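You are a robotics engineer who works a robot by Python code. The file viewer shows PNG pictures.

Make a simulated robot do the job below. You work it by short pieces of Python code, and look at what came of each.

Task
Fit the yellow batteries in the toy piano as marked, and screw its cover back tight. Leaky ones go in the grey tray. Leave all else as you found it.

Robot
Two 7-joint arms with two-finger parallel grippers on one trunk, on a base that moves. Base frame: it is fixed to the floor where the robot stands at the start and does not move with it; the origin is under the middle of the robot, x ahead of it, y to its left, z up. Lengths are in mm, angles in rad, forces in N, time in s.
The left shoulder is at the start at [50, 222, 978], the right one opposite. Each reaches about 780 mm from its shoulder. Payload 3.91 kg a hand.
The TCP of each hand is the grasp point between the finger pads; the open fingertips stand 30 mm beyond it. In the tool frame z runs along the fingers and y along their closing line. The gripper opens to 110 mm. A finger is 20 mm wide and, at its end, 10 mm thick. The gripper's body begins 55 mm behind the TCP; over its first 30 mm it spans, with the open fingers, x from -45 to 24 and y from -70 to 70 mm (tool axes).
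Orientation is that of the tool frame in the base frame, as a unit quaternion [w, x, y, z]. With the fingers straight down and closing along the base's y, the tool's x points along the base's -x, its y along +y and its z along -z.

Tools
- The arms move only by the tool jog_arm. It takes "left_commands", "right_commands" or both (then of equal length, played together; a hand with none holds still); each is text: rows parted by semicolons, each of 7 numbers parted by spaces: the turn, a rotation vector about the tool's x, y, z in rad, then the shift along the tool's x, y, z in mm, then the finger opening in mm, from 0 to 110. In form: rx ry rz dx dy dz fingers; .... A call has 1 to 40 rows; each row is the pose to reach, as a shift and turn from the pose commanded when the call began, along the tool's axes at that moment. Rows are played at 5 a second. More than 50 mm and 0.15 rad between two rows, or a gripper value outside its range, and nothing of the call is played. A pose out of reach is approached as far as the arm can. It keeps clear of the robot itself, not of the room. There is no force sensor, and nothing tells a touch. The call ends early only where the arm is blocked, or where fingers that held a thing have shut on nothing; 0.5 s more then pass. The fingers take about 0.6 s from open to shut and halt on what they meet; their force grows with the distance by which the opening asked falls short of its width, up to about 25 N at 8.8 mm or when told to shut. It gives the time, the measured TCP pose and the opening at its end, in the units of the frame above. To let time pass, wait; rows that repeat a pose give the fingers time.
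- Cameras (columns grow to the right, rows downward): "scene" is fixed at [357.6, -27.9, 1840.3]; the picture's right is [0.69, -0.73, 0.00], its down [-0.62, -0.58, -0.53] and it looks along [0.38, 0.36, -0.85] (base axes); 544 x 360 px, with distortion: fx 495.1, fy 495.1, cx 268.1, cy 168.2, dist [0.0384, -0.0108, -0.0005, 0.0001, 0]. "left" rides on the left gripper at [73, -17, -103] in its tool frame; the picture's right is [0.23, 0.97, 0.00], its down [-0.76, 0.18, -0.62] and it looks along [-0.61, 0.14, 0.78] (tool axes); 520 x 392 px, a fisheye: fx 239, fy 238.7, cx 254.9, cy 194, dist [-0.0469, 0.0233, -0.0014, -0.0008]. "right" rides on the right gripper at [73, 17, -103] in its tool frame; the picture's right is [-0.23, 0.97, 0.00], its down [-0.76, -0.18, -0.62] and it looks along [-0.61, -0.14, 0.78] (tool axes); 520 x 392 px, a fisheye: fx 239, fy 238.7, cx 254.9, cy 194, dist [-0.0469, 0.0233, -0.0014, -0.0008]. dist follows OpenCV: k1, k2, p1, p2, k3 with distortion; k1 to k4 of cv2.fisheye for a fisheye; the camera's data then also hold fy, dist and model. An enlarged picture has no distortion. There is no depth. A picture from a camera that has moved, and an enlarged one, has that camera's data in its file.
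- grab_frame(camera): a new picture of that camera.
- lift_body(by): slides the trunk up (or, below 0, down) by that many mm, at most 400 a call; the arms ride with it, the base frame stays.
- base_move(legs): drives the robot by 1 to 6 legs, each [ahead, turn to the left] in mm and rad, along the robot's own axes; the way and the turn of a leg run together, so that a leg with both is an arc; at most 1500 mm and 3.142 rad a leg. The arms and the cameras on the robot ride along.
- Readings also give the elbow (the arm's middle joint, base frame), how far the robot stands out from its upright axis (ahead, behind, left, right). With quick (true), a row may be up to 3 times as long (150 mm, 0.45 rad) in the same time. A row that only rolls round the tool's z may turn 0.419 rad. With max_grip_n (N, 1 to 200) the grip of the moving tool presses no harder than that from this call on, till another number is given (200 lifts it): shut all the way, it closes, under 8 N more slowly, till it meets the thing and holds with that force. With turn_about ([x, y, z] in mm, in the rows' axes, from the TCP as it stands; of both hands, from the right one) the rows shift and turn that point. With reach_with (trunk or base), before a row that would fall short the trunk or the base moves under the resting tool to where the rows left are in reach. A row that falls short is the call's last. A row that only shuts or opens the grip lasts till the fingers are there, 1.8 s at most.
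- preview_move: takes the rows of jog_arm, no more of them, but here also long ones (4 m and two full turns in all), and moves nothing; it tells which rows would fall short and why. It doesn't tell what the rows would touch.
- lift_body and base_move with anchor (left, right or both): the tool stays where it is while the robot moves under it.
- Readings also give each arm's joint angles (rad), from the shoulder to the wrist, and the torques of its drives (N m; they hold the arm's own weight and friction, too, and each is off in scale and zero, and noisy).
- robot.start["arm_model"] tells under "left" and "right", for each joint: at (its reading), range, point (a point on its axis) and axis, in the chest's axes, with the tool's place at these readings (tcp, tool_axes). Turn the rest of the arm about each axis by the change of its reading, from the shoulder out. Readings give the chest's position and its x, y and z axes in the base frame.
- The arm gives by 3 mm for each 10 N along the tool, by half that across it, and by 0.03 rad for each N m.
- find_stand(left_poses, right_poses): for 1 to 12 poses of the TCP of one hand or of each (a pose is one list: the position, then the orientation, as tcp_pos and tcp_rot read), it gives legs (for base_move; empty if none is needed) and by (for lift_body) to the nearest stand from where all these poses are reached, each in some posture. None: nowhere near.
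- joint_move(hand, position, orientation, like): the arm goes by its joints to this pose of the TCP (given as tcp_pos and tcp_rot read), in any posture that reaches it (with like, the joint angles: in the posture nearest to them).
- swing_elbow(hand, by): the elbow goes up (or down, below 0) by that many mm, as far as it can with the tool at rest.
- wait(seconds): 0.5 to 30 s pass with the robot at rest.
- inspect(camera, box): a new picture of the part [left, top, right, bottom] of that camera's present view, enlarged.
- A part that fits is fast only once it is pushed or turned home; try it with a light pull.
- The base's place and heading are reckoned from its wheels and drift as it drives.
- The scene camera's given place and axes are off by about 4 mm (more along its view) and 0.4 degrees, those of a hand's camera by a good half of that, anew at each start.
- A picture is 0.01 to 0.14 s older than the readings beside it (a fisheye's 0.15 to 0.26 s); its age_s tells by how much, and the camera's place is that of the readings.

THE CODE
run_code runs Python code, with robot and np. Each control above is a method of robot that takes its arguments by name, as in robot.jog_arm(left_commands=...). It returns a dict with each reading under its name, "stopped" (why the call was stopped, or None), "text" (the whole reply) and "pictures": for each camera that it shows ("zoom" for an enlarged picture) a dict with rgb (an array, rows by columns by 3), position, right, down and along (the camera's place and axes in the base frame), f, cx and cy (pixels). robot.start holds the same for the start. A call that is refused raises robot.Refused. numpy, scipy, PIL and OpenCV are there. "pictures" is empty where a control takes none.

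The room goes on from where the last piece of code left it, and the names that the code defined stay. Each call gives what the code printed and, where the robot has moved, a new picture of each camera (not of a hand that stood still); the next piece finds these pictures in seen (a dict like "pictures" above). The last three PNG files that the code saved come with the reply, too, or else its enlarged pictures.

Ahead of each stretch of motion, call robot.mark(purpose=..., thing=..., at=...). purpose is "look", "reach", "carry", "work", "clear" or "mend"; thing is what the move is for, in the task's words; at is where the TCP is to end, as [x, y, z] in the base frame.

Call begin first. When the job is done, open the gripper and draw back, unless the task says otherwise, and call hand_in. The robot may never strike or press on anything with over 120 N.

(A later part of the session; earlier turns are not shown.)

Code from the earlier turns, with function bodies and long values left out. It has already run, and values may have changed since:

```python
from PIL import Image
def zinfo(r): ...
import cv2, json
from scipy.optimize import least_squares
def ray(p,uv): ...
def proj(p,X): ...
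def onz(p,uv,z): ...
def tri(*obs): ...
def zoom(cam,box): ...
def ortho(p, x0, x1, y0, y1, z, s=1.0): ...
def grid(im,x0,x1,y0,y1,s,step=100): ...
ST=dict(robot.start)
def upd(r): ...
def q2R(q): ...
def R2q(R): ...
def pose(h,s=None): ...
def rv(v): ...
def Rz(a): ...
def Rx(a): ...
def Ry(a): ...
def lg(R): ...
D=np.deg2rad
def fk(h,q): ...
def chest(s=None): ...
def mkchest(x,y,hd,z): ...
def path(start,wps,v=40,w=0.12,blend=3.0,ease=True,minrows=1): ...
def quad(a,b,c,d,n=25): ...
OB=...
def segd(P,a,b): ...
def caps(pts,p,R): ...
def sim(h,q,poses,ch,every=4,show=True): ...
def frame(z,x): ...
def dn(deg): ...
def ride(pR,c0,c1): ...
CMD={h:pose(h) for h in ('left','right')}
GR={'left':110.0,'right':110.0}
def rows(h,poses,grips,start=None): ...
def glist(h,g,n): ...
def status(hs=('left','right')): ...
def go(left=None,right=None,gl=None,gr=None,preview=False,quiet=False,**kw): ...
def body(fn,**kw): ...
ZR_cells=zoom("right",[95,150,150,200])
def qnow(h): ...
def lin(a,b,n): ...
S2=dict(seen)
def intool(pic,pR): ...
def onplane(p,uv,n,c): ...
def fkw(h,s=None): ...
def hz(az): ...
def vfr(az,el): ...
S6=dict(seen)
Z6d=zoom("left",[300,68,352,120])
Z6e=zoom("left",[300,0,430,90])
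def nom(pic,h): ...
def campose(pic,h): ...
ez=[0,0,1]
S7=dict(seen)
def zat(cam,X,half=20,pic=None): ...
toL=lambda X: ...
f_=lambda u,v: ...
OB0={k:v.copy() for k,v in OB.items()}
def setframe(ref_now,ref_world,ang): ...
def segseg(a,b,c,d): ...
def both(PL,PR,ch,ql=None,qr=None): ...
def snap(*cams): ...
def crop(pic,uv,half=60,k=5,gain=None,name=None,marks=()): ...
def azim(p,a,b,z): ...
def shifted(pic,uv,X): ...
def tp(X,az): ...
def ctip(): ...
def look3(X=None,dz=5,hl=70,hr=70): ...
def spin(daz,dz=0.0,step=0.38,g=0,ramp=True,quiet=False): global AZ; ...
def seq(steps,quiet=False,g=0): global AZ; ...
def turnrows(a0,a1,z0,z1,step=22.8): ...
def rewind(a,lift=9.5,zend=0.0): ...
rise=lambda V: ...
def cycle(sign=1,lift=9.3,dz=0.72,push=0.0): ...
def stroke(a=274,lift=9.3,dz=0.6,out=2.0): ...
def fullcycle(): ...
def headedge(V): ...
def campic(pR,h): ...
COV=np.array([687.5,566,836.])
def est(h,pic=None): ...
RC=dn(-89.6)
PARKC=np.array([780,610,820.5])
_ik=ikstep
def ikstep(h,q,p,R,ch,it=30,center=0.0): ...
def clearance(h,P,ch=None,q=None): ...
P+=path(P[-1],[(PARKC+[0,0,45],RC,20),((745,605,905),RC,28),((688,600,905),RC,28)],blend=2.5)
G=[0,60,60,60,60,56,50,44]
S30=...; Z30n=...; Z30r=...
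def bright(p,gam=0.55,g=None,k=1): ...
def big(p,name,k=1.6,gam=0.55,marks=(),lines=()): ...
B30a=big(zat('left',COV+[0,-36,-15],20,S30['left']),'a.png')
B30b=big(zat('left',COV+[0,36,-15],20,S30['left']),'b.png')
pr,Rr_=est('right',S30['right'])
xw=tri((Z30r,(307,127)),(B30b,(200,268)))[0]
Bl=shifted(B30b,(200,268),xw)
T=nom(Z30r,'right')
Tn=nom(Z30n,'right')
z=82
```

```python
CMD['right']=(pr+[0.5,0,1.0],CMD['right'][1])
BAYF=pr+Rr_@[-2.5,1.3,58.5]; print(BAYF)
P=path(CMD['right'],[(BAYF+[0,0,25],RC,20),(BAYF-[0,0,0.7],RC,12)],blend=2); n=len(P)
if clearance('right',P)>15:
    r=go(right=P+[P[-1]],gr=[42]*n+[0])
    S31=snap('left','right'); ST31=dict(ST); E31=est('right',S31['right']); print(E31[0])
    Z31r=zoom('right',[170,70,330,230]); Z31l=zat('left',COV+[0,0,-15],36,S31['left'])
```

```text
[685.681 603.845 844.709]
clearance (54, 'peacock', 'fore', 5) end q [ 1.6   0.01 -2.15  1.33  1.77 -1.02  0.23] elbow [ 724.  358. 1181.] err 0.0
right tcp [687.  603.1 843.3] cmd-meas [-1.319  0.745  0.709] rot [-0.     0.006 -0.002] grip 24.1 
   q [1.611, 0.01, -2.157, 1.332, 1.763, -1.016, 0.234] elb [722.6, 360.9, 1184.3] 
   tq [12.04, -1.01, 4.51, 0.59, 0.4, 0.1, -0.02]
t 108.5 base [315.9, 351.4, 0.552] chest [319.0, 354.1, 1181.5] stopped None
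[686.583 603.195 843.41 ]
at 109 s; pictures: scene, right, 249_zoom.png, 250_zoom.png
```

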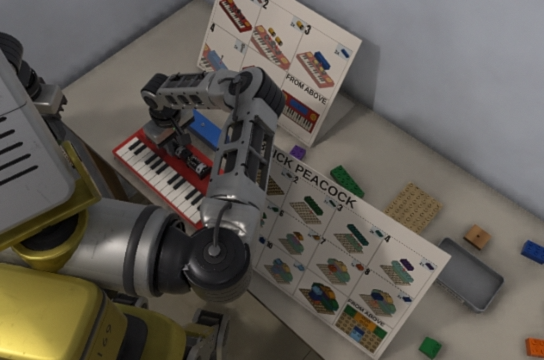

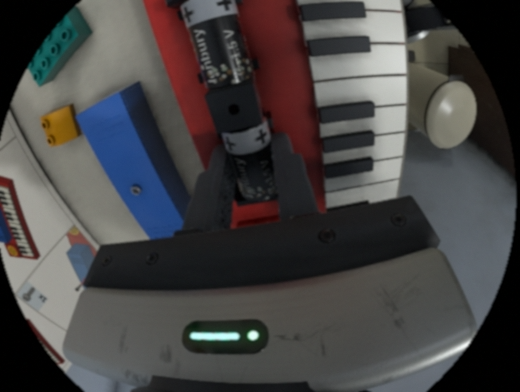

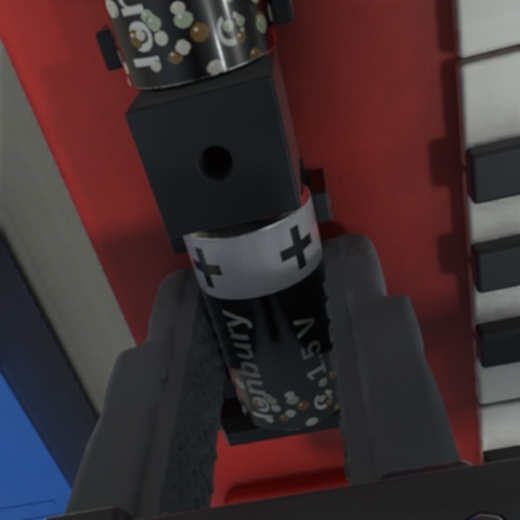

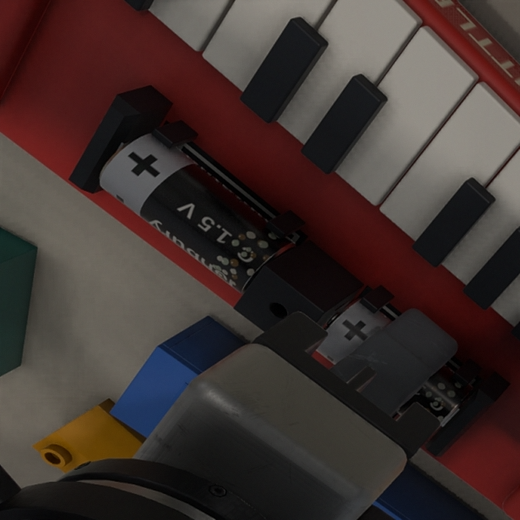

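```python
robot.mark(purpose="work",thing="leaky battery",at=(BAYF+[0,0,55]).tolist())
P=path(CMD['right'],[(BAYF+[0.5,0,14],RC,4),(BAYF+[0.5,0,55],RC,16)],blend=2)
r=go(right=P)
S32=snap('left','right'); ST32=dict(ST); E32=est('right',S32['right']); print(E32[0])
Z32r=zoom('right',[170,70,330,230]); Image.fromarray(np.hstack([bright(Z31r),bright(Z32r)])).save('a.png')
B32l=big(zat('left',COV+[0,20,-15],28,S32['left']),'b.png'); B32s=big(zoom("scene",[150,128,220,182]),'c.png',2)
```

```text
right tcp [687.5 602.6 900.9] cmd-meas [-1.319  1.245 -1.191] rot [ 0.003  0.    -0.003] grip 24.1 
   q [1.733, 0.054, -2.101, 1.417, 1.84, -1.094, 0.23] elb [729.1, 349.0, 1220.0] 
   tq [13.86, -0.04, 5.07, -0.95, 0.15, -0.02, -0.16]
t 110.7 base [315.8, 351.4, 0.552] chest [318.8, 354.2, 1181.3] stopped None
[686.808 601.984 901.086]
at 111 s; pictures: scene, right, a.png, b.png, c.png
```

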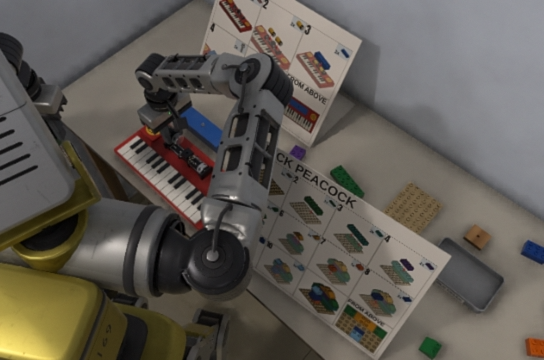

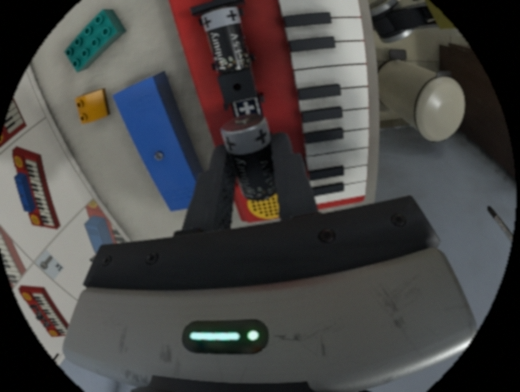

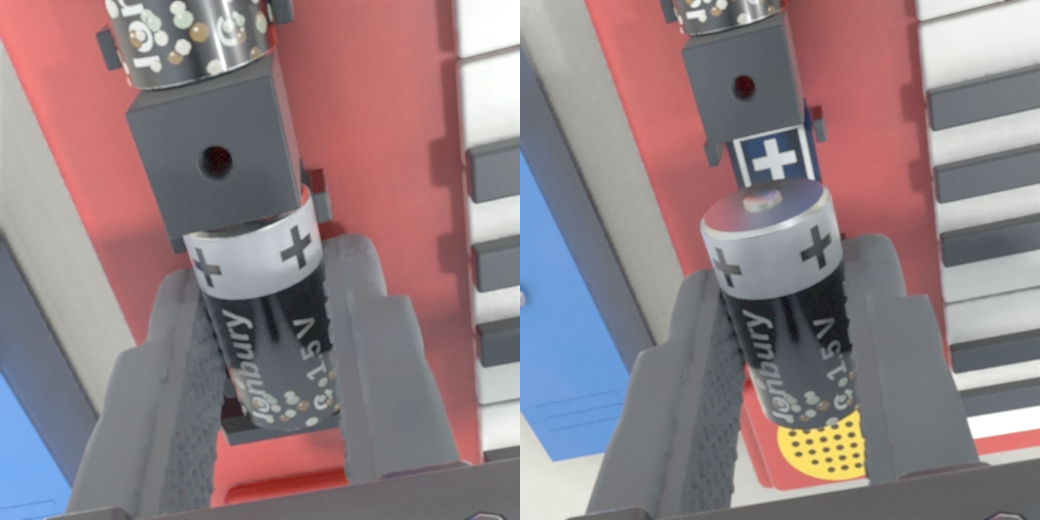

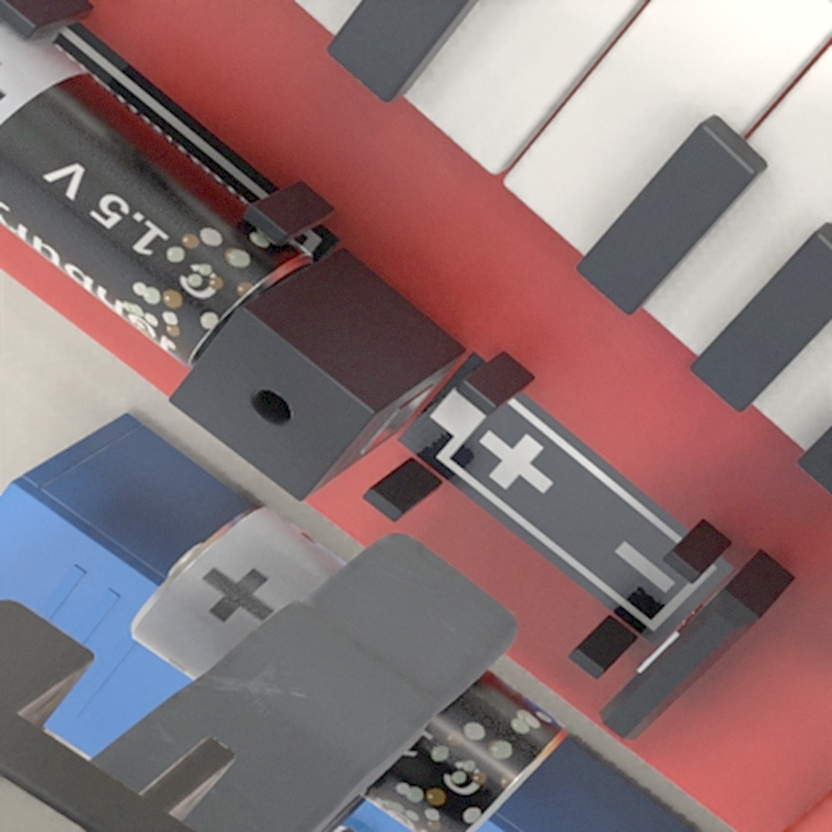

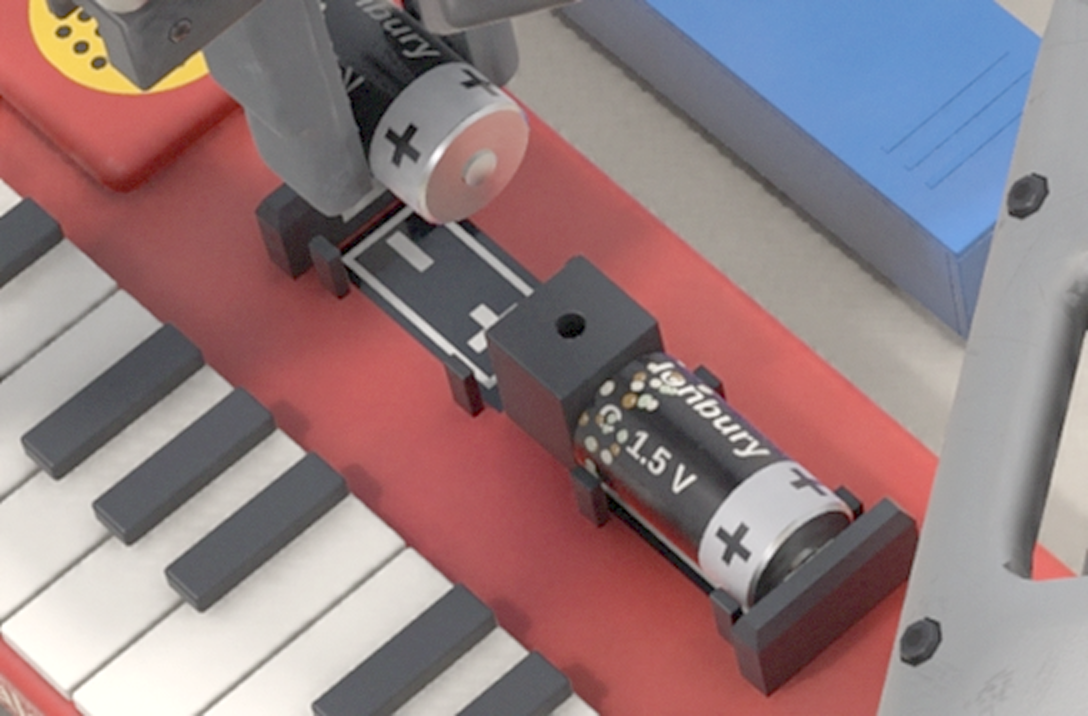

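```python
REF_F=dict(Z=Z31r,E=E31)
TRAYP=np.array([925,-113,822.])
robot.mark(purpose="carry",thing="leaky battery",at=TRAYP.tolist())
P=path(CMD['right'],[((700,570,1080),RC),((745,480,1160),dn(-80))])
def drivecheck(stands,poses=None,qs=None):
    c0=chest(); out=[]
    for x,y,hd in stands:
        c=mkchest(x,y,D(hd),c0[0][2])
        for h in ('left','right'):
            p,R=ride((poses or {}).get(h,pose(h)),c0,c); q=(qs or {}).get(h,qnow(h))
            _,_,pts,_=fk(h,q); pts=pts@c[1].T+c[0]
            out.append(min((round(segd(Q,a,b)-r_),on,h,nm,(x,y,hd)) for on,Q in OB.items() for nm,a,b,r_ in caps(pts,p,R)+([('shaft',p,p+R@[0,0,165],4)] if h=='left' and GR['left']==0 else [])))
    print('drive',sorted(out)[:3]); return min(out)[0]
if clearance('right',P)>15 and go(right=P,preview=True):
    r=go(right=P)
    drivecheck([(318,352,h) for h in (45,60,75,92)]+[(325,y,92) for y in (250,150,0)]+[(330,0,h) for h in (75,60,45,30,15)])
```

```text
clearance (91, 'peacock', 'fore', 0) end q [ 2.21  0.53 -1.86  1.65  2.11 -1.59 -0.15] elbow [ 735.  192. 1335.] err 0.0
11 rows: every row is in reach
right tcp [ 746.3  479.4 1161.2] cmd-meas [-1.3  0.6 -1.2] rot [-0.003  0.003  0.003] grip 24.1 
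   q [2.204, 0.534, -1.859, 1.642, 2.108, -1.592, -0.154] elb [734.4, 192.6, 1332.4] 
   tq [11.89, -1.19, 5.55, -2.92, 0.13, -0.06, -0.17]
t 113.4 base [315.8, 351.5, 0.552] chest [318.9, 354.2, 1181.4] stopped None
drive [(70, 'peacock', 'right', 'fing', (330, 0, 15)), (70, 'peacock', 'right', 'fing', (330, 0, 30)), (78, 'peacock', 'right', 'fing', (330, 0, 45))]
at 113 s; pictures: scene, right
```

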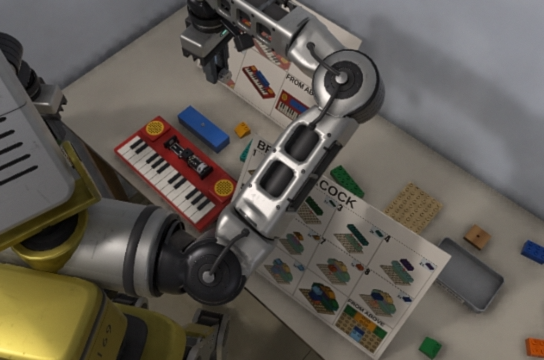

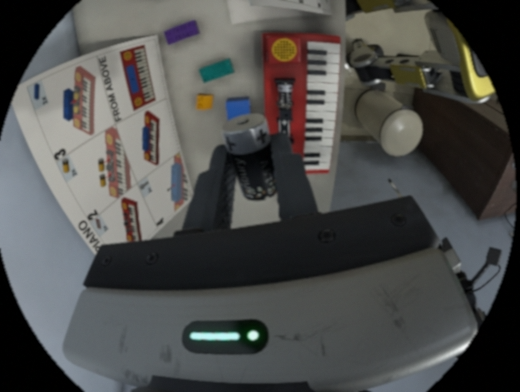

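```python
p=seen['right']; print('cabinet',onz(p,(412,135),0),onz(p,(440,200),0),[np.round(onz(p,(470,240),z)) for z in (700,800,900)])
r=body(robot.base_move,legs=[[0,D(58)],[-360,0],[0,D(-72)]])
status()
S33=snap('left','right'); ST33=dict(ST)
```

```text
cabinet [-286.813  964.314    0.   ] [-877.861 1576.593    0.   ] [array([-482., 1271.,  700.]), array([-265., 1117.,  800.]), array([-49., 963., 900.])]
left tcp [ 549.8  274.2 1052.7] cmd-meas [ 0.683 -1.316  0.878] rot [0.005 0.003 0.004] grip 31.8 
   q [2.107, 1.035, -1.888, 2.367, 1.862, -1.482, 1.377] elb [376.7, 507.4, 1263.9] 
   tq [7.52, -2.56, 4.66, -1.09, 0.05, 0.04, 0.04]
right tcp [ 761.     3.4 1161.4] cmd-meas [-2.828  0.288 -2.764] rot [0.    0.003 0.   ] grip 24.1 
   q [2.203, 0.534, -1.855, 1.642, 2.107, -1.595, -0.15] elb [667.8, -270.1, 1333.1] 
   tq [11.88, -0.68, 5.2, -3.02, 0.08, -0.03, -0.08]
t 121.5 base [312.7, 3.4, 0.271] chest [313.9, 2.7, 1180.0] stopped None
at 121 s; pictures: scene, right, left
```

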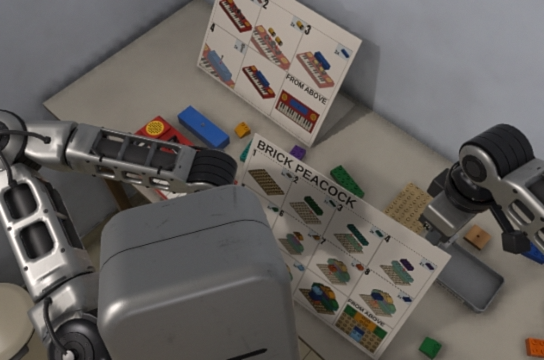

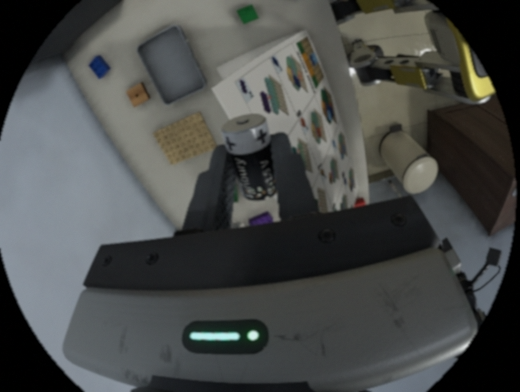

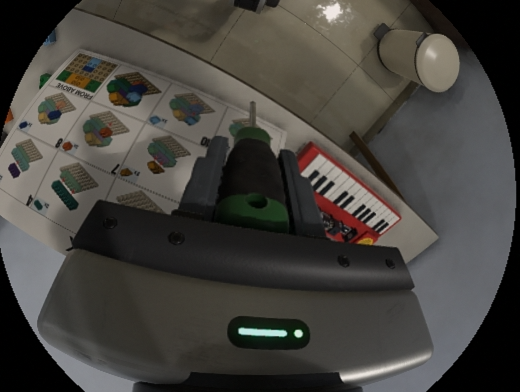

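```python
Z33a=zoom('right',[125,18,225,112]); Z33b=zoom('right',[205,0,315,100])
```

```text
at 121 s; pictures: 266_zoom.png, 267_zoom.png
```

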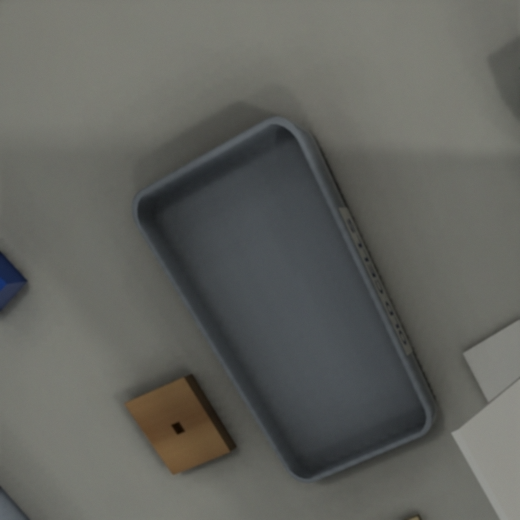

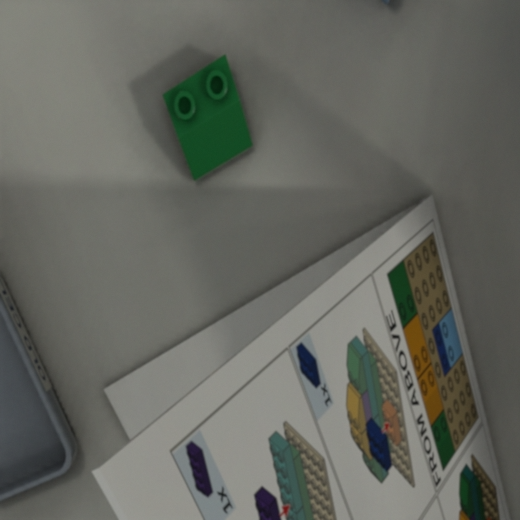

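```python
g1=onz(Z33b,(185,105),802); print('green stud',g1,onz(Z33b,(217,84),802),'(was 738,-121)')
print('sheet foot',onz(Z33b,(432,196),778),onz(Z33b,(104,388),778),'top',onz(Z33b,(92,471),1052))
for z in (795,802): print(z,[np.round(onz(Z33a,u,z)) for u in [(128,198),(290,111),(438,425),(300,485)]])
print('floor',[np.round(onz(Z33a,u,780)) for u in [(155,215),(300,135),(418,405),(295,455)]])
setframe(g1[:2],(738,-121),0)
TC=np.mean([onz(Z33a,u,798) for u in [(128,198),(290,111),(438,425),(300,485)]],0); print(TC)
TRAYP=np.array([TC[0],TC[1]-33,814.])
P=path(CMD['right'],[((850,-125,1150),dn(-90)),(TRAYP+[0,-5,200],dn(-90)),(TRAYP+[0,0,60],dn(-90),35)])
clearance('right',P); clearance('right',P+[(TRAYP,dn(-90))]); go(right=P,preview=True)
```

```text
green stud [ 739.611 -122.015  802.   ] [ 723.517 -123.439  802.   ] (was 738,-121)
sheet foot [634.399 -52.205 778.   ] [828.407 -31.918 778.   ] top [ 786.688  -35.627 1052.   ]
795 [array([ 958., -153.,  795.]), array([ 859., -153.,  795.]), array([857.,  -3., 795.]), array([957.,  -2., 795.])]
802 [array([ 954., -152.,  802.]), array([ 858., -152.,  802.]), array([855.,  -4., 802.]), array([953.,  -3., 802.])]
floor [array([ 956., -146.,  780.]), array([ 864., -147.,  780.]), array([867., -16., 780.]), array([956., -17., 780.])]
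[906.48  -77.888 798.   ]
clearance (38, 'peacock', 'body', 10) end q [ 1.6   0.63 -2.05  1.2   1.78 -1.15 -0.78] elbow [ 707. -285. 1178.] err 0.0
clearance (38, 'peacock', 'body', 10) end q [ 1.47  0.57 -2.06  1.08  1.77 -1.05 -0.82] elbow [ 709. -268. 1144.] err 0.0
15 rows: every row is in reach
at 121 s; pictures: scene
```

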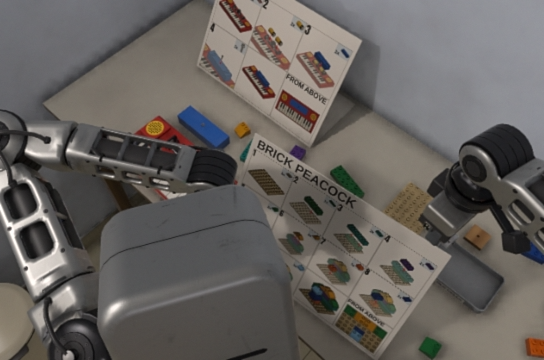

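```python
TRAYP=np.array([908,-110,816.])
P=path(CMD['right'],[((850,-125,1150),dn(-90)),(TRAYP+[0,-5,200],dn(-90)),(TRAYP+[0,0,25],dn(-90),35),(TRAYP,dn(-90),10)])
if clearance('right',P)>15 and go(right=P,preview=True):
    robot.mark(purpose="carry",thing="leaky battery",at=TRAYP.tolist())
    r=go(right=P)
    S34=snap('right'); print(est('right',S34['right'])[0])
    Z34r=zoom('right',[170,70,330,230]); Z34s=zoom('scene',[430,230,520,320])
```

```text
clearance (38, 'peacock', 'body', 10) end q [ 1.47  0.56 -2.06  1.07  1.77 -1.06 -0.82] elbow [ 710. -267. 1144.] err 0.0
19 rows: every row is in reach
right tcp [ 911.2 -110.5  821.3] cmd-meas [-3.2  0.5 -5.3] rot [0. 0. 0.] grip 24.1 
   q [1.459, 0.565, -2.032, 1.058, 1.758, -1.072, -0.833] elb [708.3, -267.9, 1145.2] 
   tq [13.96, 0.71, 4.45, -1.34, 0.2, -0.06, -0.09]
t 125.7 base [312.7, 3.4, 0.27] chest [314.7, 2.4, 1183.7] stopped None
[ 910.196 -110.738  821.679]
at 126 s; pictures: scene, right, 273_zoom.png, 274_zoom.png
```

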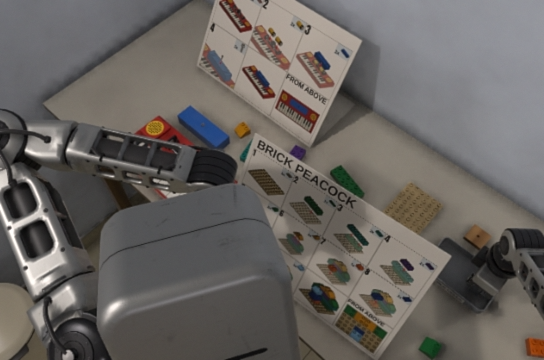

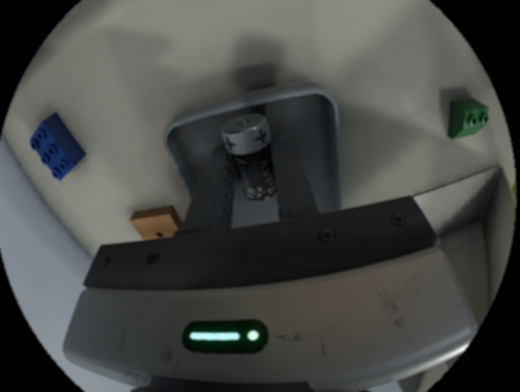

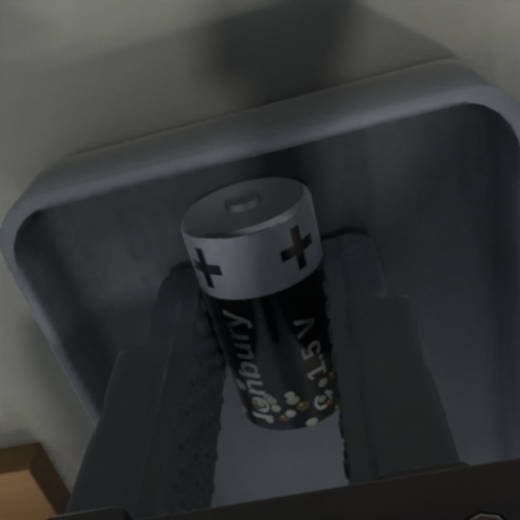

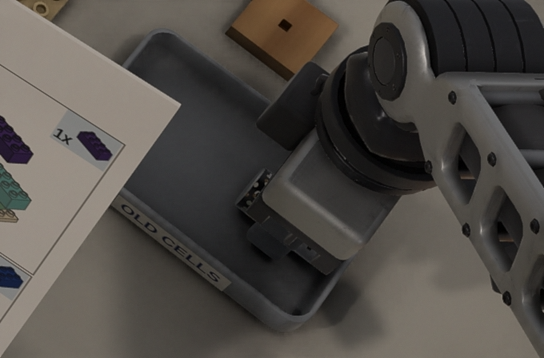

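```python
m1,e1=tri((ZR_cells,(257,236)),(Z6d,(148,275))); p2,e2=tri((ZR_cells,(391,347)),(Z6d,(306,247)))
print('cell1 minus face',m1,e1,'cell2 plus face',p2,e2)
zc=(m1[2]+p2[2])/2
a1=onz(ZR_cells,(257,236),zc); b1=(onz(ZR_cells,(157,272),zc)+onz(ZR_cells,(212,314),zc))/2
a2=onz(ZR_cells,(391,347),zc); b2=(onz(ZR_cells,(295,378),zc)+onz(ZR_cells,(350,420),zc))/2
print(a1,b1,np.degrees(np.arctan2(*(b1-a1)[1::-1])),a2,b2,np.degrees(np.arctan2(*(b2-a2)[1::-1])))
a1=onz(Z6d,(148,275),zc); b1=(onz(Z6d,(136,358),zc)+onz(Z6d,(195,345),zc))/2
a2=onz(Z6d,(306,247),zc); b2=(onz(Z6d,(284,335),zc)+onz(Z6d,(347,322),zc))/2
print(a1,b1,np.degrees(np.arctan2(*(b1-a1)[1::-1])),a2,b2,np.degrees(np.arctan2(*(b2-a2)[1::-1])))
print('tv',tri((S6['left'],(356,80)),(S2['right'],(392,165))), onz(S6['left'],(356,80),778),onz(S7['left'],(360,99),778),onz(Z6e,(97,416),778), onz(Z6d,(412,405),778),onz(Z6d,(520,260),778))
print('tv top',tri((S6['left'],(380,180)),(S7['left'],(381,210))))
```

```text
cell1 minus face [ 786.795 -365.769  804.542] [1.38, 1.38] cell2 plus face [ 845.697 -345.972  804.476] [1.31, 1.31]
[ 787.823 -367.444  804.509] [ 804.499 -411.756  804.509] -69.37690669972226 [ 846.744 -347.474  804.509] [ 864.244 -390.567  804.509] -67.89772289757849
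[ 786.056 -363.955  804.509] [ 801.897 -408.651  804.509] -70.4860936436507 [ 844.895 -344.202  804.509] [ 861.018 -389.286  804.509] -70.32178370128972
tv (array([ 869.484, -190.868,  900.195]), [2.14, 2.14]) [ 912.881 -303.259  778.   ] [ 901.583 -315.738  778.   ] [ 943.557 -281.79   778.   ] [ 925.783 -465.868  778.   ] [ 938.905 -373.356  778.   ]
tv top (array([1005.262, -405.383, 1068.503]), [2.52, 2.52])
at 126 s; pictures: none, as the robot has not moved
```

```python
OB0['tv']=np.vstack([quad((941,-280,778),(912,-560,778),(912,-560,1050),(941,-280,1050)),quad((941,-280,778),(1140,-300,778),(1140,-300,1050),(941,-280,1050))])
setframe(g1[:2],(738,-121),0)
C1=np.array([796,-389,800.])
e=est('right',S34['right']); CMD['right']=(np.array([e[0][0],e[0][1],818.5]),CMD['right'][1]); T0=CMD['right'][0].copy()
P=[(T0+[0,0,2],dn(-90))]
P+=path(P[-1],[(T0+[0,0,55],dn(-90),22),((825,-185,915),dn(-84)),(C1+[0,0,100],dn(-70))],blend=2.5)
if clearance('right',P)>15 and go(right=P,preview=True):
    robot.mark(purpose="reach",thing="yellow battery",at=(C1+[0,0,21]).tolist())
    r=go(right=P,gr=44)
    S35=snap('right'); E35=est('right',S35['right']); print(E35[0])
    Z35a=zat('right',C1,55,S35['right']); Z35b=zat('right',C1+[40,15,0],100,S35['right']); Z35s=zoom('scene',[430,230,520,320])
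```

```text
clearance (36, 'tv', 'body', 10) end q [ 1.84  1.51 -2.16  1.63  1.57 -1.25 -1.53] elbow [ 536. -474. 1182.] err 0.0
15 rows: every row is in reach
right tcp [ 796.5 -389.2  899.6] cmd-meas [-0.5  0.2  0.4] rot [-0.006  0.002  0.004] grip 44.2 
   q [1.84, 1.52, -2.147, 1.637, 1.567, -1.26, -1.531] elb [532.3, -475.9, 1174.4] 
   tq [5.42, -2.76, 5.28, -0.12, 0.04, -0.09, -0.08]
t 129.0 base [312.7, 3.4, 0.27] chest [314.0, 3.5, 1177.6] stopped None
[ 795.505 -388.965  900.063]
at 129 s; pictures: scene, right, 279_zoom.png, 280_zoom.png, 281_zoom.png
```

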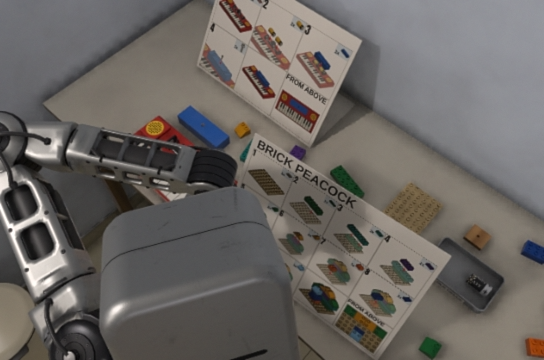

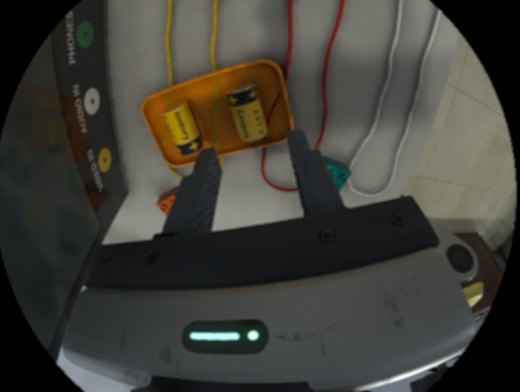

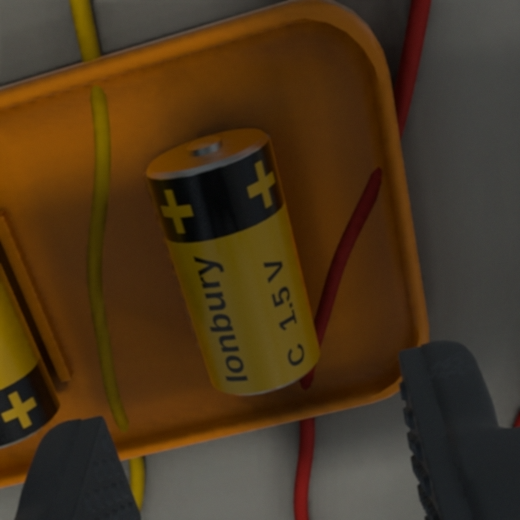

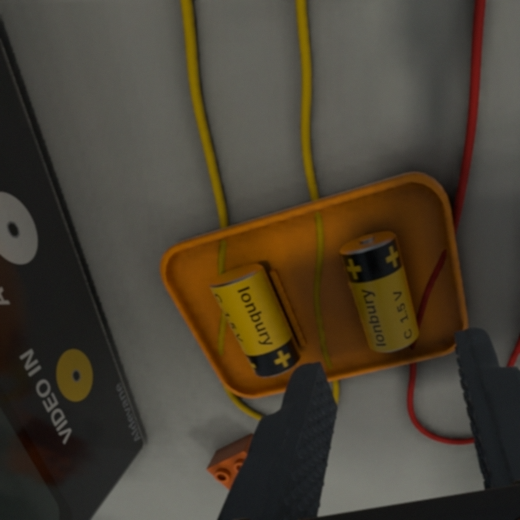

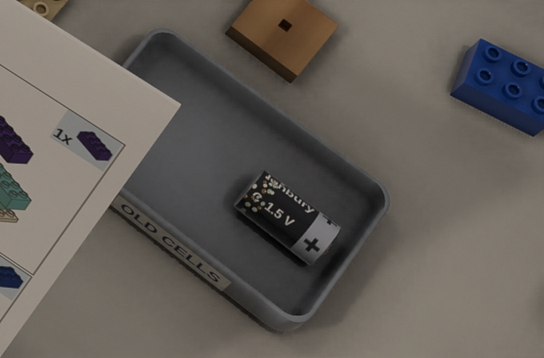

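```python
def fitcell(p,sides,plus,minus,x0,r=13.1,L=None,pitch=False,R0=np.eye(3)):
    """cell in the frame of picture p; axis from minus to plus along R0's x turned by yaw; returns centre,yaw,pitch,L"""
    def res(v):
        c=v[:3]; a=R0@Rz(v[3])@Ry(v[5] if pitch else 0)@[1,0,0]; LL=L or v[4]; out=[]
        for uv in sides:
            o,d=ray(p,uv); n=np.cross(d,a); out.append(abs((o-c)@n)/np.linalg.norm(n)-r)
        for uvs,sg in ((plus,1),(minus,-1)):
            for uv in uvs:
                o,d=ray(p,uv); e=c+a*sg*LL/2
                b1=np.cross(a,[0,0,1.]); b1/=np.linalg.norm(b1); b2=np.cross(a,b1); th=np.linspace(0,2*np.pi,1441)
                C=e+(r-0.3)*(np.cos(th)[:,None]*b1+np.sin(th)[:,None]*b2)
                out.append(np.linalg.norm(np.cross(C-o,d),axis=1).min())
        return out+[(v[4]-48.5)*0.01,v[5]*0.01]
    s=least_squares(res,list(x0)+[0,48.5,0],diff_step=None,x_scale=[1,1,1,0.02,1,0.02],jac='3-point')
    print('centre',s.x[:3],'yaw %.2f pitch %.2f L %.1f rms %.2f'%(np.degrees(s.x[3]),np.degrees(s.x[5]),L or s.x[4],np.sqrt(np.mean(s.fun**2)))); return s.x
def cellines(v,r=13.1,R0=np.eye(3)):
    R=R0@Rz(v[3])@Ry(v[5]); th=np.linspace(0,2*np.pi,60)
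    return [[v[:3]+R@[sg*v[4]/2,r*np.cos(t),r*np.sin(t)] for t in th] for sg in (1,-1)]
To=nom(Z34r,'right'); vo=fitcell(To,[(181,228),(196,280),(310,196),(322,255)],[(215,238),(250,233),(285,218),(230,185),(275,177)],[(265,427),(290,430),(320,423)],[2,0,20])
Tn=nom(Z35a,'right'); vn=fitcell(Tn,[(147,178),(170,252),(212,385),(271,141),(287,205),(320,352)],[(175,179),(210,172),(250,157),(190,140),(235,128)],[(235,394),(265,392),(300,378)],[2,0,100])
big(To,'a.png',1.4,lines=cellines(vo)); big(Tn,'b.png',1.4,lines=cellines(vn))
print('tv',onz(Z35b,(0,5),779),onz(Z35b,(147,440),779))
print('cell z',E35[0]+E35[1]@vn[:3], lg(E35[1]@dn(-70).T))
```

```text
centre [ 3.236 -0.44  21.753] yaw -0.27 pitch 0.00 L 47.0 rms 0.24
centre [ 2.283 -4.954 99.484] yaw -0.79 pitch 0.00 L 56.6 rms 0.65
tv [ 951.225 -474.973  779.   ] [ 947.136 -271.915  779.   ]
cell z [ 801.09  -388.978  800.586] [ 0.005 -0.002 -0.004]
at 129 s; pictures: a.png, b.png
```

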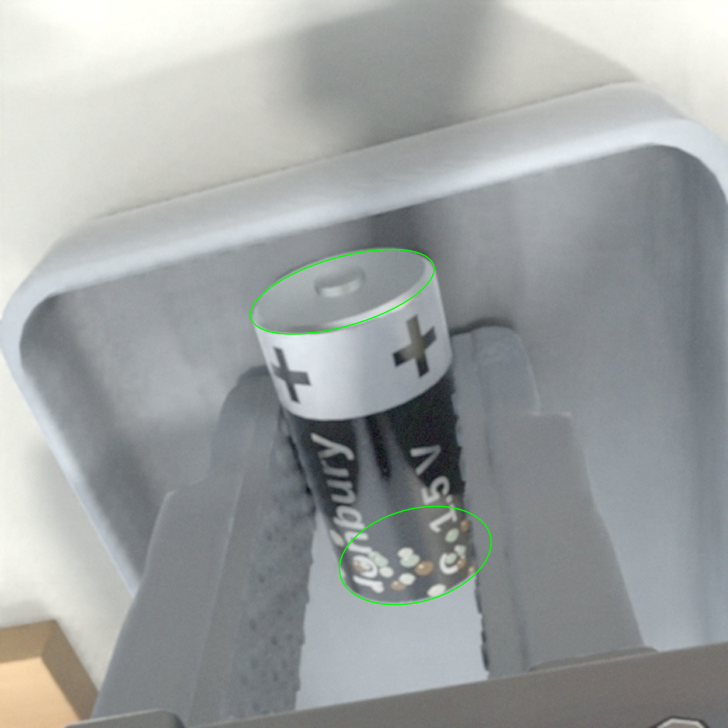

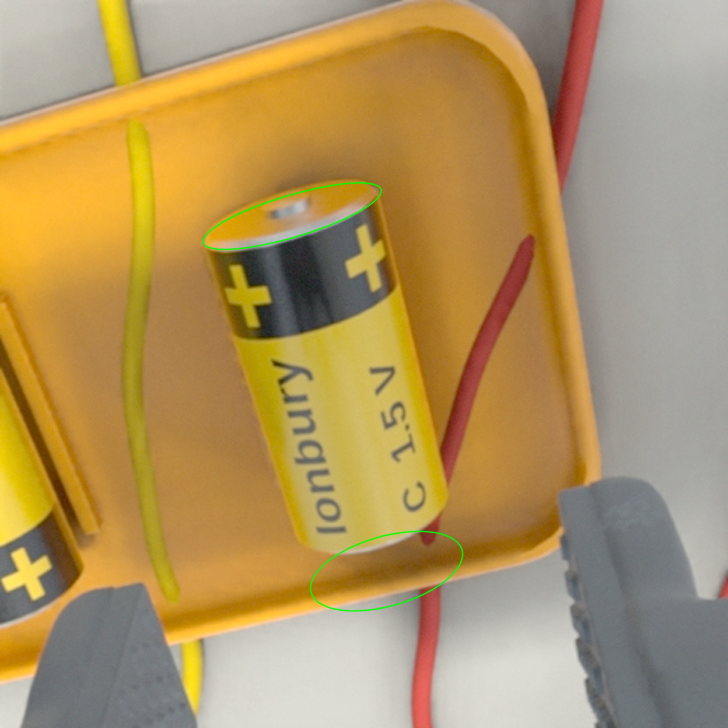

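```python
args=([(147,178),(170,252),(212,385),(271,141),(287,205),(320,352)],[(175,179),(210,172),(250,157),(190,140),(235,128)],[(235,394),(265,392),(300,378)])
vn=fitcell(Tn,*args,[7,-5,101],L=47); vn[4]=47
vn2=fitcell(Tn,*args,[7,-5,101],L=47,pitch=True); vn2[4]=47
big(Tn,'b.png',1.4,lines=cellines(vn2))
OB0['tv']=np.vstack([quad((944,-270,778),(950,-560,778),(950,-560,1050),(944,-270,1050)),quad((944,-270,778),(1140,-270,778),(1140,-270,1050),(944,-270,1050))])
setframe(g1[:2],(738,-121),0)
```

```text
centre [  6.607  -5.208 101.705] yaw -1.00 pitch 0.00 L 47.0 rms 0.41
centre [  7.184  -5.12  100.709] yaw -0.70 pitch 3.26 L 47.0 rms 0.13
at 129 s; pictures: b.png
```

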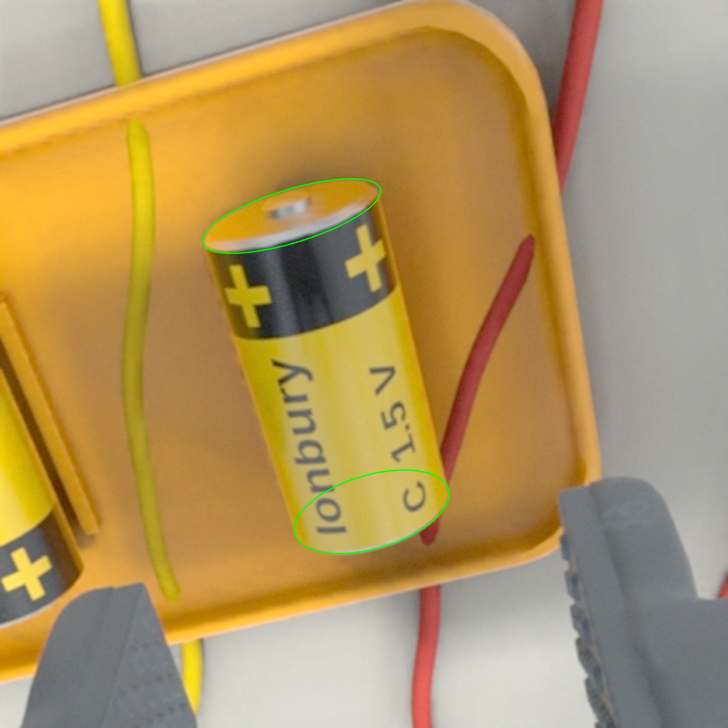

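```python
pr,Rr_=E35
G1=(pr+Rr_@[3.5,-4.75,79.0],dn(-69.6)); print(G1[0])
CMD['right']=(pr,CMD['right'][1])
P=path(CMD['right'],[(G1[0]+[0,0,35],G1[1],22),(G1[0]-[0,0,0.5],G1[1],14)],blend=2); n=len(P)
if clearance('right',P)>15:
    r=go(right=P+[P[-1]],gr=[40]*n+[0])
    S36=snap('right'); E36=est('right',S36['right']); print(E36[0])
    Z36r=zoom('right',[170,70,330,230]); Image.fromarray(np.hstack([bright(Z34r),bright(Z36r)])).save('a.png')
```

```text
[ 801.279 -390.286  821.064]
clearance (51, 'tv', 'body', 3) end q [ 1.65  1.37 -2.25  1.49  1.65 -0.97 -1.57] elbow [ 570. -456. 1171.] err 0.0
right tcp [ 800.9 -390.   820.9] cmd-meas [ 0.379 -0.286 -0.336] rot [-0.003 -0.001  0.001] grip 24.2 
   q [1.621, 1.379, -2.213, 1.494, 1.639, -0.981, -1.564] elb [571.7, -458.7, 1171.9] 
   tq [6.53, -0.09, 5.24, -0.46, 0.05, 0.07, -0.14]
t 131.3 base [312.7, 3.4, 0.27] chest [314.0, 3.5, 1177.5] stopped None
[ 800.63  -390.601  821.133]
at 131 s; pictures: scene, right, a.png
```

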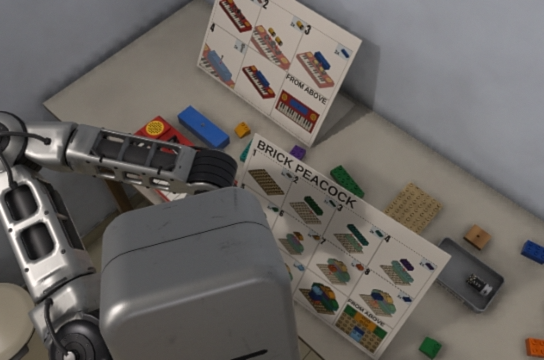

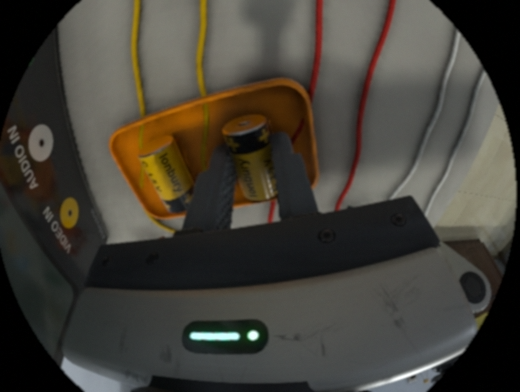

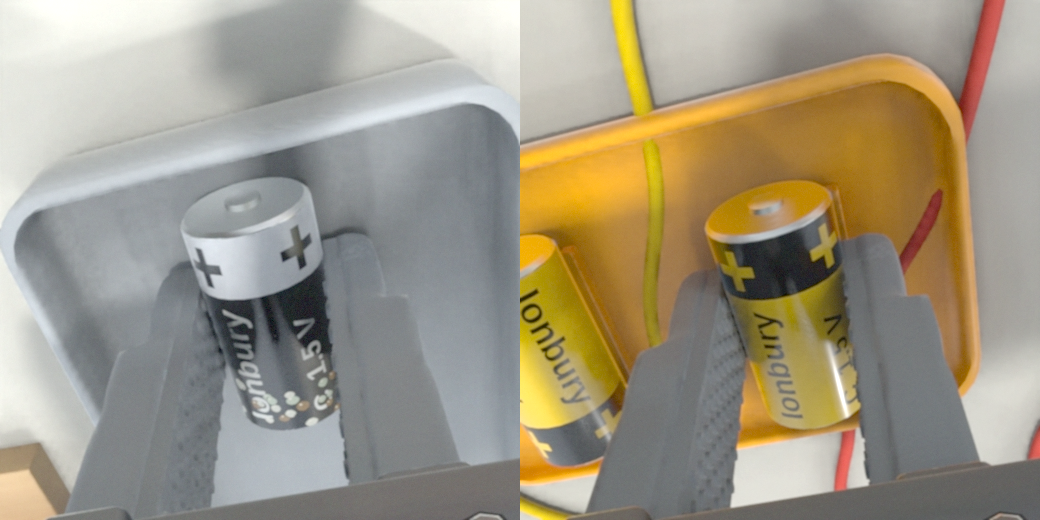

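```python
robot.mark(purpose="carry",thing="yellow battery",at=[688,603,844])
TRAV=(np.array([762,-5,1160.]),dn(-96))
P=path(CMD['right'],[(G1[0]+[0,0,40],G1[1],18),((775,-320,1060),dn(-78)),((765,-170,1160),dn(-88)),TRAV])
if clearance('right',P)>15 and go(right=P,preview=True):
    r=go(right=P)
    if drivecheck([(314,3,h) for h in (30,45,60,75,92)]+[(318,y,90) for y in (100,250,385)]+[(318,385,h) for h in (75,60,45,30,22)])>30 and ST['right_grip_width']>22:
        r=body(robot.base_move,legs=[[0,D(75)],[385,0],[0,D(-60)]])
        status()
```

```text
clearance (51, 'tv', 'body', 0) end q [ 2.13  0.58 -1.75  1.65  2.04 -1.67 -0.14] elbow [ 675. -278. 1312.] err 0.0
20 rows: every row is in reach
right tcp [ 759.8   -4.8 1160. ] cmd-meas [ 2.2 -0.2 -0. ] rot [-0.    -0.003  0.003] grip 24.2 
   q [2.07, 0.579, -1.677, 1.656, 2.002, -1.705, -0.112] elb [681.3, -277.3, 1303.4] 
   tq [11.93, -0.09, 5.14, -2.0, -0.04, 0.0, -0.16]
t 135.7 base [312.7, 3.4, 0.27] chest [313.4, 2.6, 1180.8] stopped None
drive [(66, 'wall', 'left', 'upper', (318, 385, 22)), (71, 'wall', 'left', 'upper', (318, 385, 30)), (74, 'peacock', 'right', 'fing', (314, 3, 30))]
left tcp [ 489.9  701.9 1052.7] cmd-meas [ 1.87  -1.214  2.016] rot [0.002 0.005 0.006] grip 31.8 
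   q [2.103, 1.035, -1.888, 2.368, 1.859, -1.482, 1.381] elb [270.2, 886.4, 1262.9] 
   tq [7.93, -2.52, 4.67, -1.17, 0.08, 0.04, 0.03]
right tcp [ 761.9  483.5 1159.5] cmd-meas [ 2.045 -1.597  1.694] rot [ 0.001 -0.001  0.001] grip 24.2 
   q [2.066, 0.581, -1.677, 1.656, 1.998, -1.705, -0.112] elb [749.8, 197.7, 1302.9] 
   tq [11.68, -0.84, 5.36, -1.99, 0.03, -0.02, -0.06]
t 143.9 base [330.2, 384.5, 0.516] chest [326.7, 381.3, 1182.0] stopped None
at 144 s; pictures: scene, right, left
```

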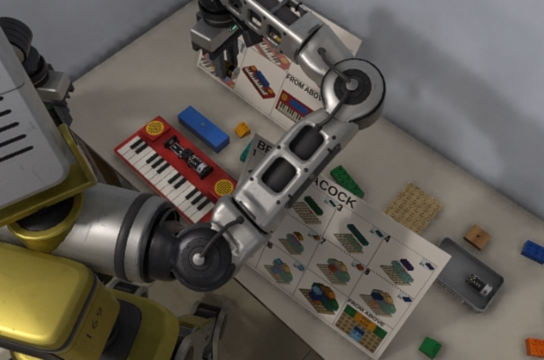

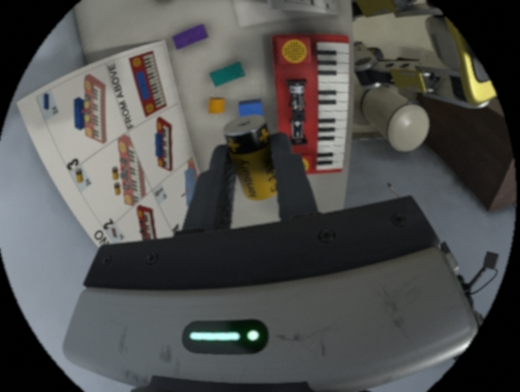

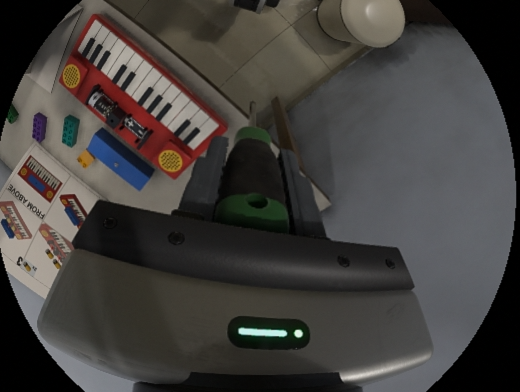

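```python
S37=snap('left','right'); ST37=dict(ST)
B37r=big(zoom('right',[262,72,334,150]),'a.png',1.4); B37l=big(zoom('left',[84,80,158,152]),'b.png',1.4)
```

```text
at 144 s; pictures: a.png, b.png
```

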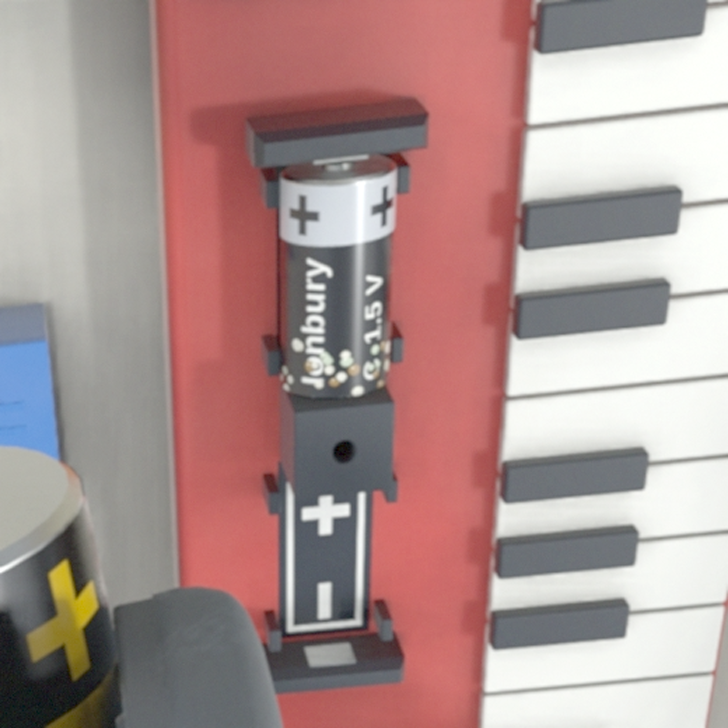

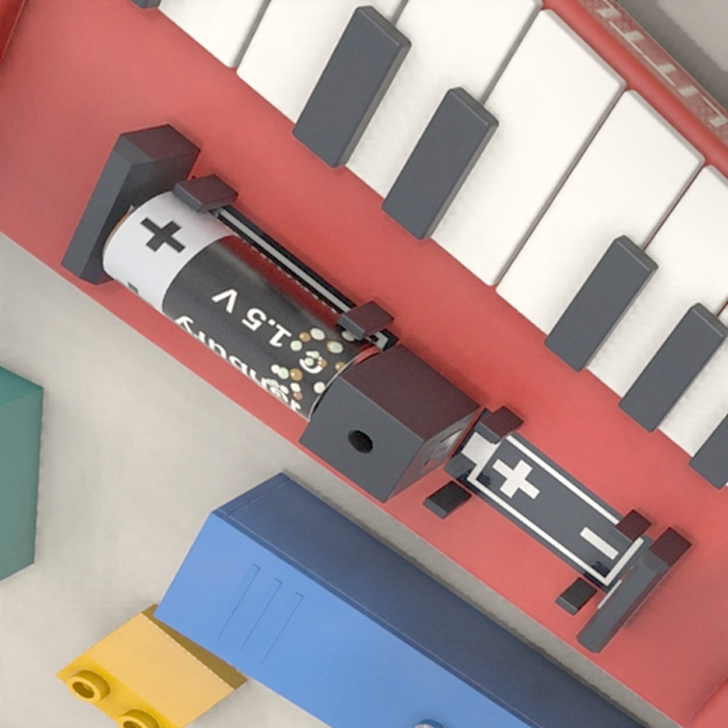

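```python
H,e=tri((B37r,(343,451)),(B37l,(360,441))); print('hole',H,e)
print('dir',azim(B37r,(523,127),(482,693),813),azim(B37l,(236,68),(497,288),813),azim(B37l,(213,208),(642,539),810))
azp=np.mean([azim(B37r,(523,127),(482,693),813),azim(B37l,(236,68),(497,288),813),azim(B37l,(213,208),(642,539),810)])
setframe(H[:2],(701,572),D(azp-90.0))
RC=dn(azp-180)
# reference: post in the tool frame with the old cell seated
Tr=nom(Z31r,'right')
PC=np.array([[-10.55,-11.75,0],[-10.55,11.75,0],[10.55,11.75,0],[10.55,-11.75,0],[0,0,0]])
def fitpost(T,uvs,x0,idx=(0,1,2,3,4)):
    f=lambda v:np.concatenate([proj(T,v[:3]+Rz(v[3])@PC[i])-uv for i,uv in zip(idx,uvs)])
    s=least_squares(f,list(x0)+[0]); print('post',s.x[:3],'yaw %.2f rms %.2f'%(np.degrees(s.x[3]),np.sqrt(np.mean(s.fun**2)))); return s.x
Bref=big(Tr,'a.png',1.6)
HOV=H+RC@[-39.3,0,0]; HOV[2]=878
CMD['right']=(est('right',S37['right'])[0],CMD['right'][1])
P=path(CMD['right'],[(HOV+[10,-25,200],RC),(HOV+[0,0,40],RC),(HOV,RC,18)])
clearance('right',P+[(HOV-[0,0,36],RC),(HOV-[0,76,36],RC)])
if clearance('right',P)>15 and go(right=P,preview=True):
    r=go(right=P)
    S38=snap('left','right'); E38=est('right',S38['right']); print(E38[0],lg(E38[1]@RC.T))
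    Z38r=zoom('right',[170,70,330,230]); B38r=big(nom(Z38r,'right'),'b.png',1.6)
    B38l=big(zat('left',H+[0,30,-5],28,S38['left']),'c.png')
```

```text
hole [682.64  568.841 836.358] [1.88, 1.88]
dir 90.78613117549926 90.68430861717732 91.68440876709938
clearance (9, 'peacock', 'fore', 14) end q [ 1.59  0.29 -2.1   1.75  1.49 -1.05  0.4 ] elbow [ 766.  297. 1176.] err 0.0
clearance (52, 'peacock', 'fore', 12) end q [ 1.59  0.1  -1.98  1.48  1.63 -1.16  0.29] elbow [ 744.  350. 1181.] err 0.0
13 rows: every row is in reach
right tcp [684.3 607.1 877.8] cmd-meas [-2.381  1.034  0.2  ] rot [-0.001 -0.001 -0.001] grip 24.2 
   q [1.59, 0.106, -1.976, 1.485, 1.627, -1.169, 0.286] elb [745.2, 349.1, 1178.5] 
   tq [12.81, -0.25, 5.29, -0.51, 0.0, 0.05, -0.06]
t 146.8 base [330.3, 384.5, 0.514] chest [326.0, 382.0, 1180.0] stopped None
[684.035 606.669 877.615] [0.001 0.    0.001]
at 147 s; pictures: scene, right, a.png, b.png, c.png
```

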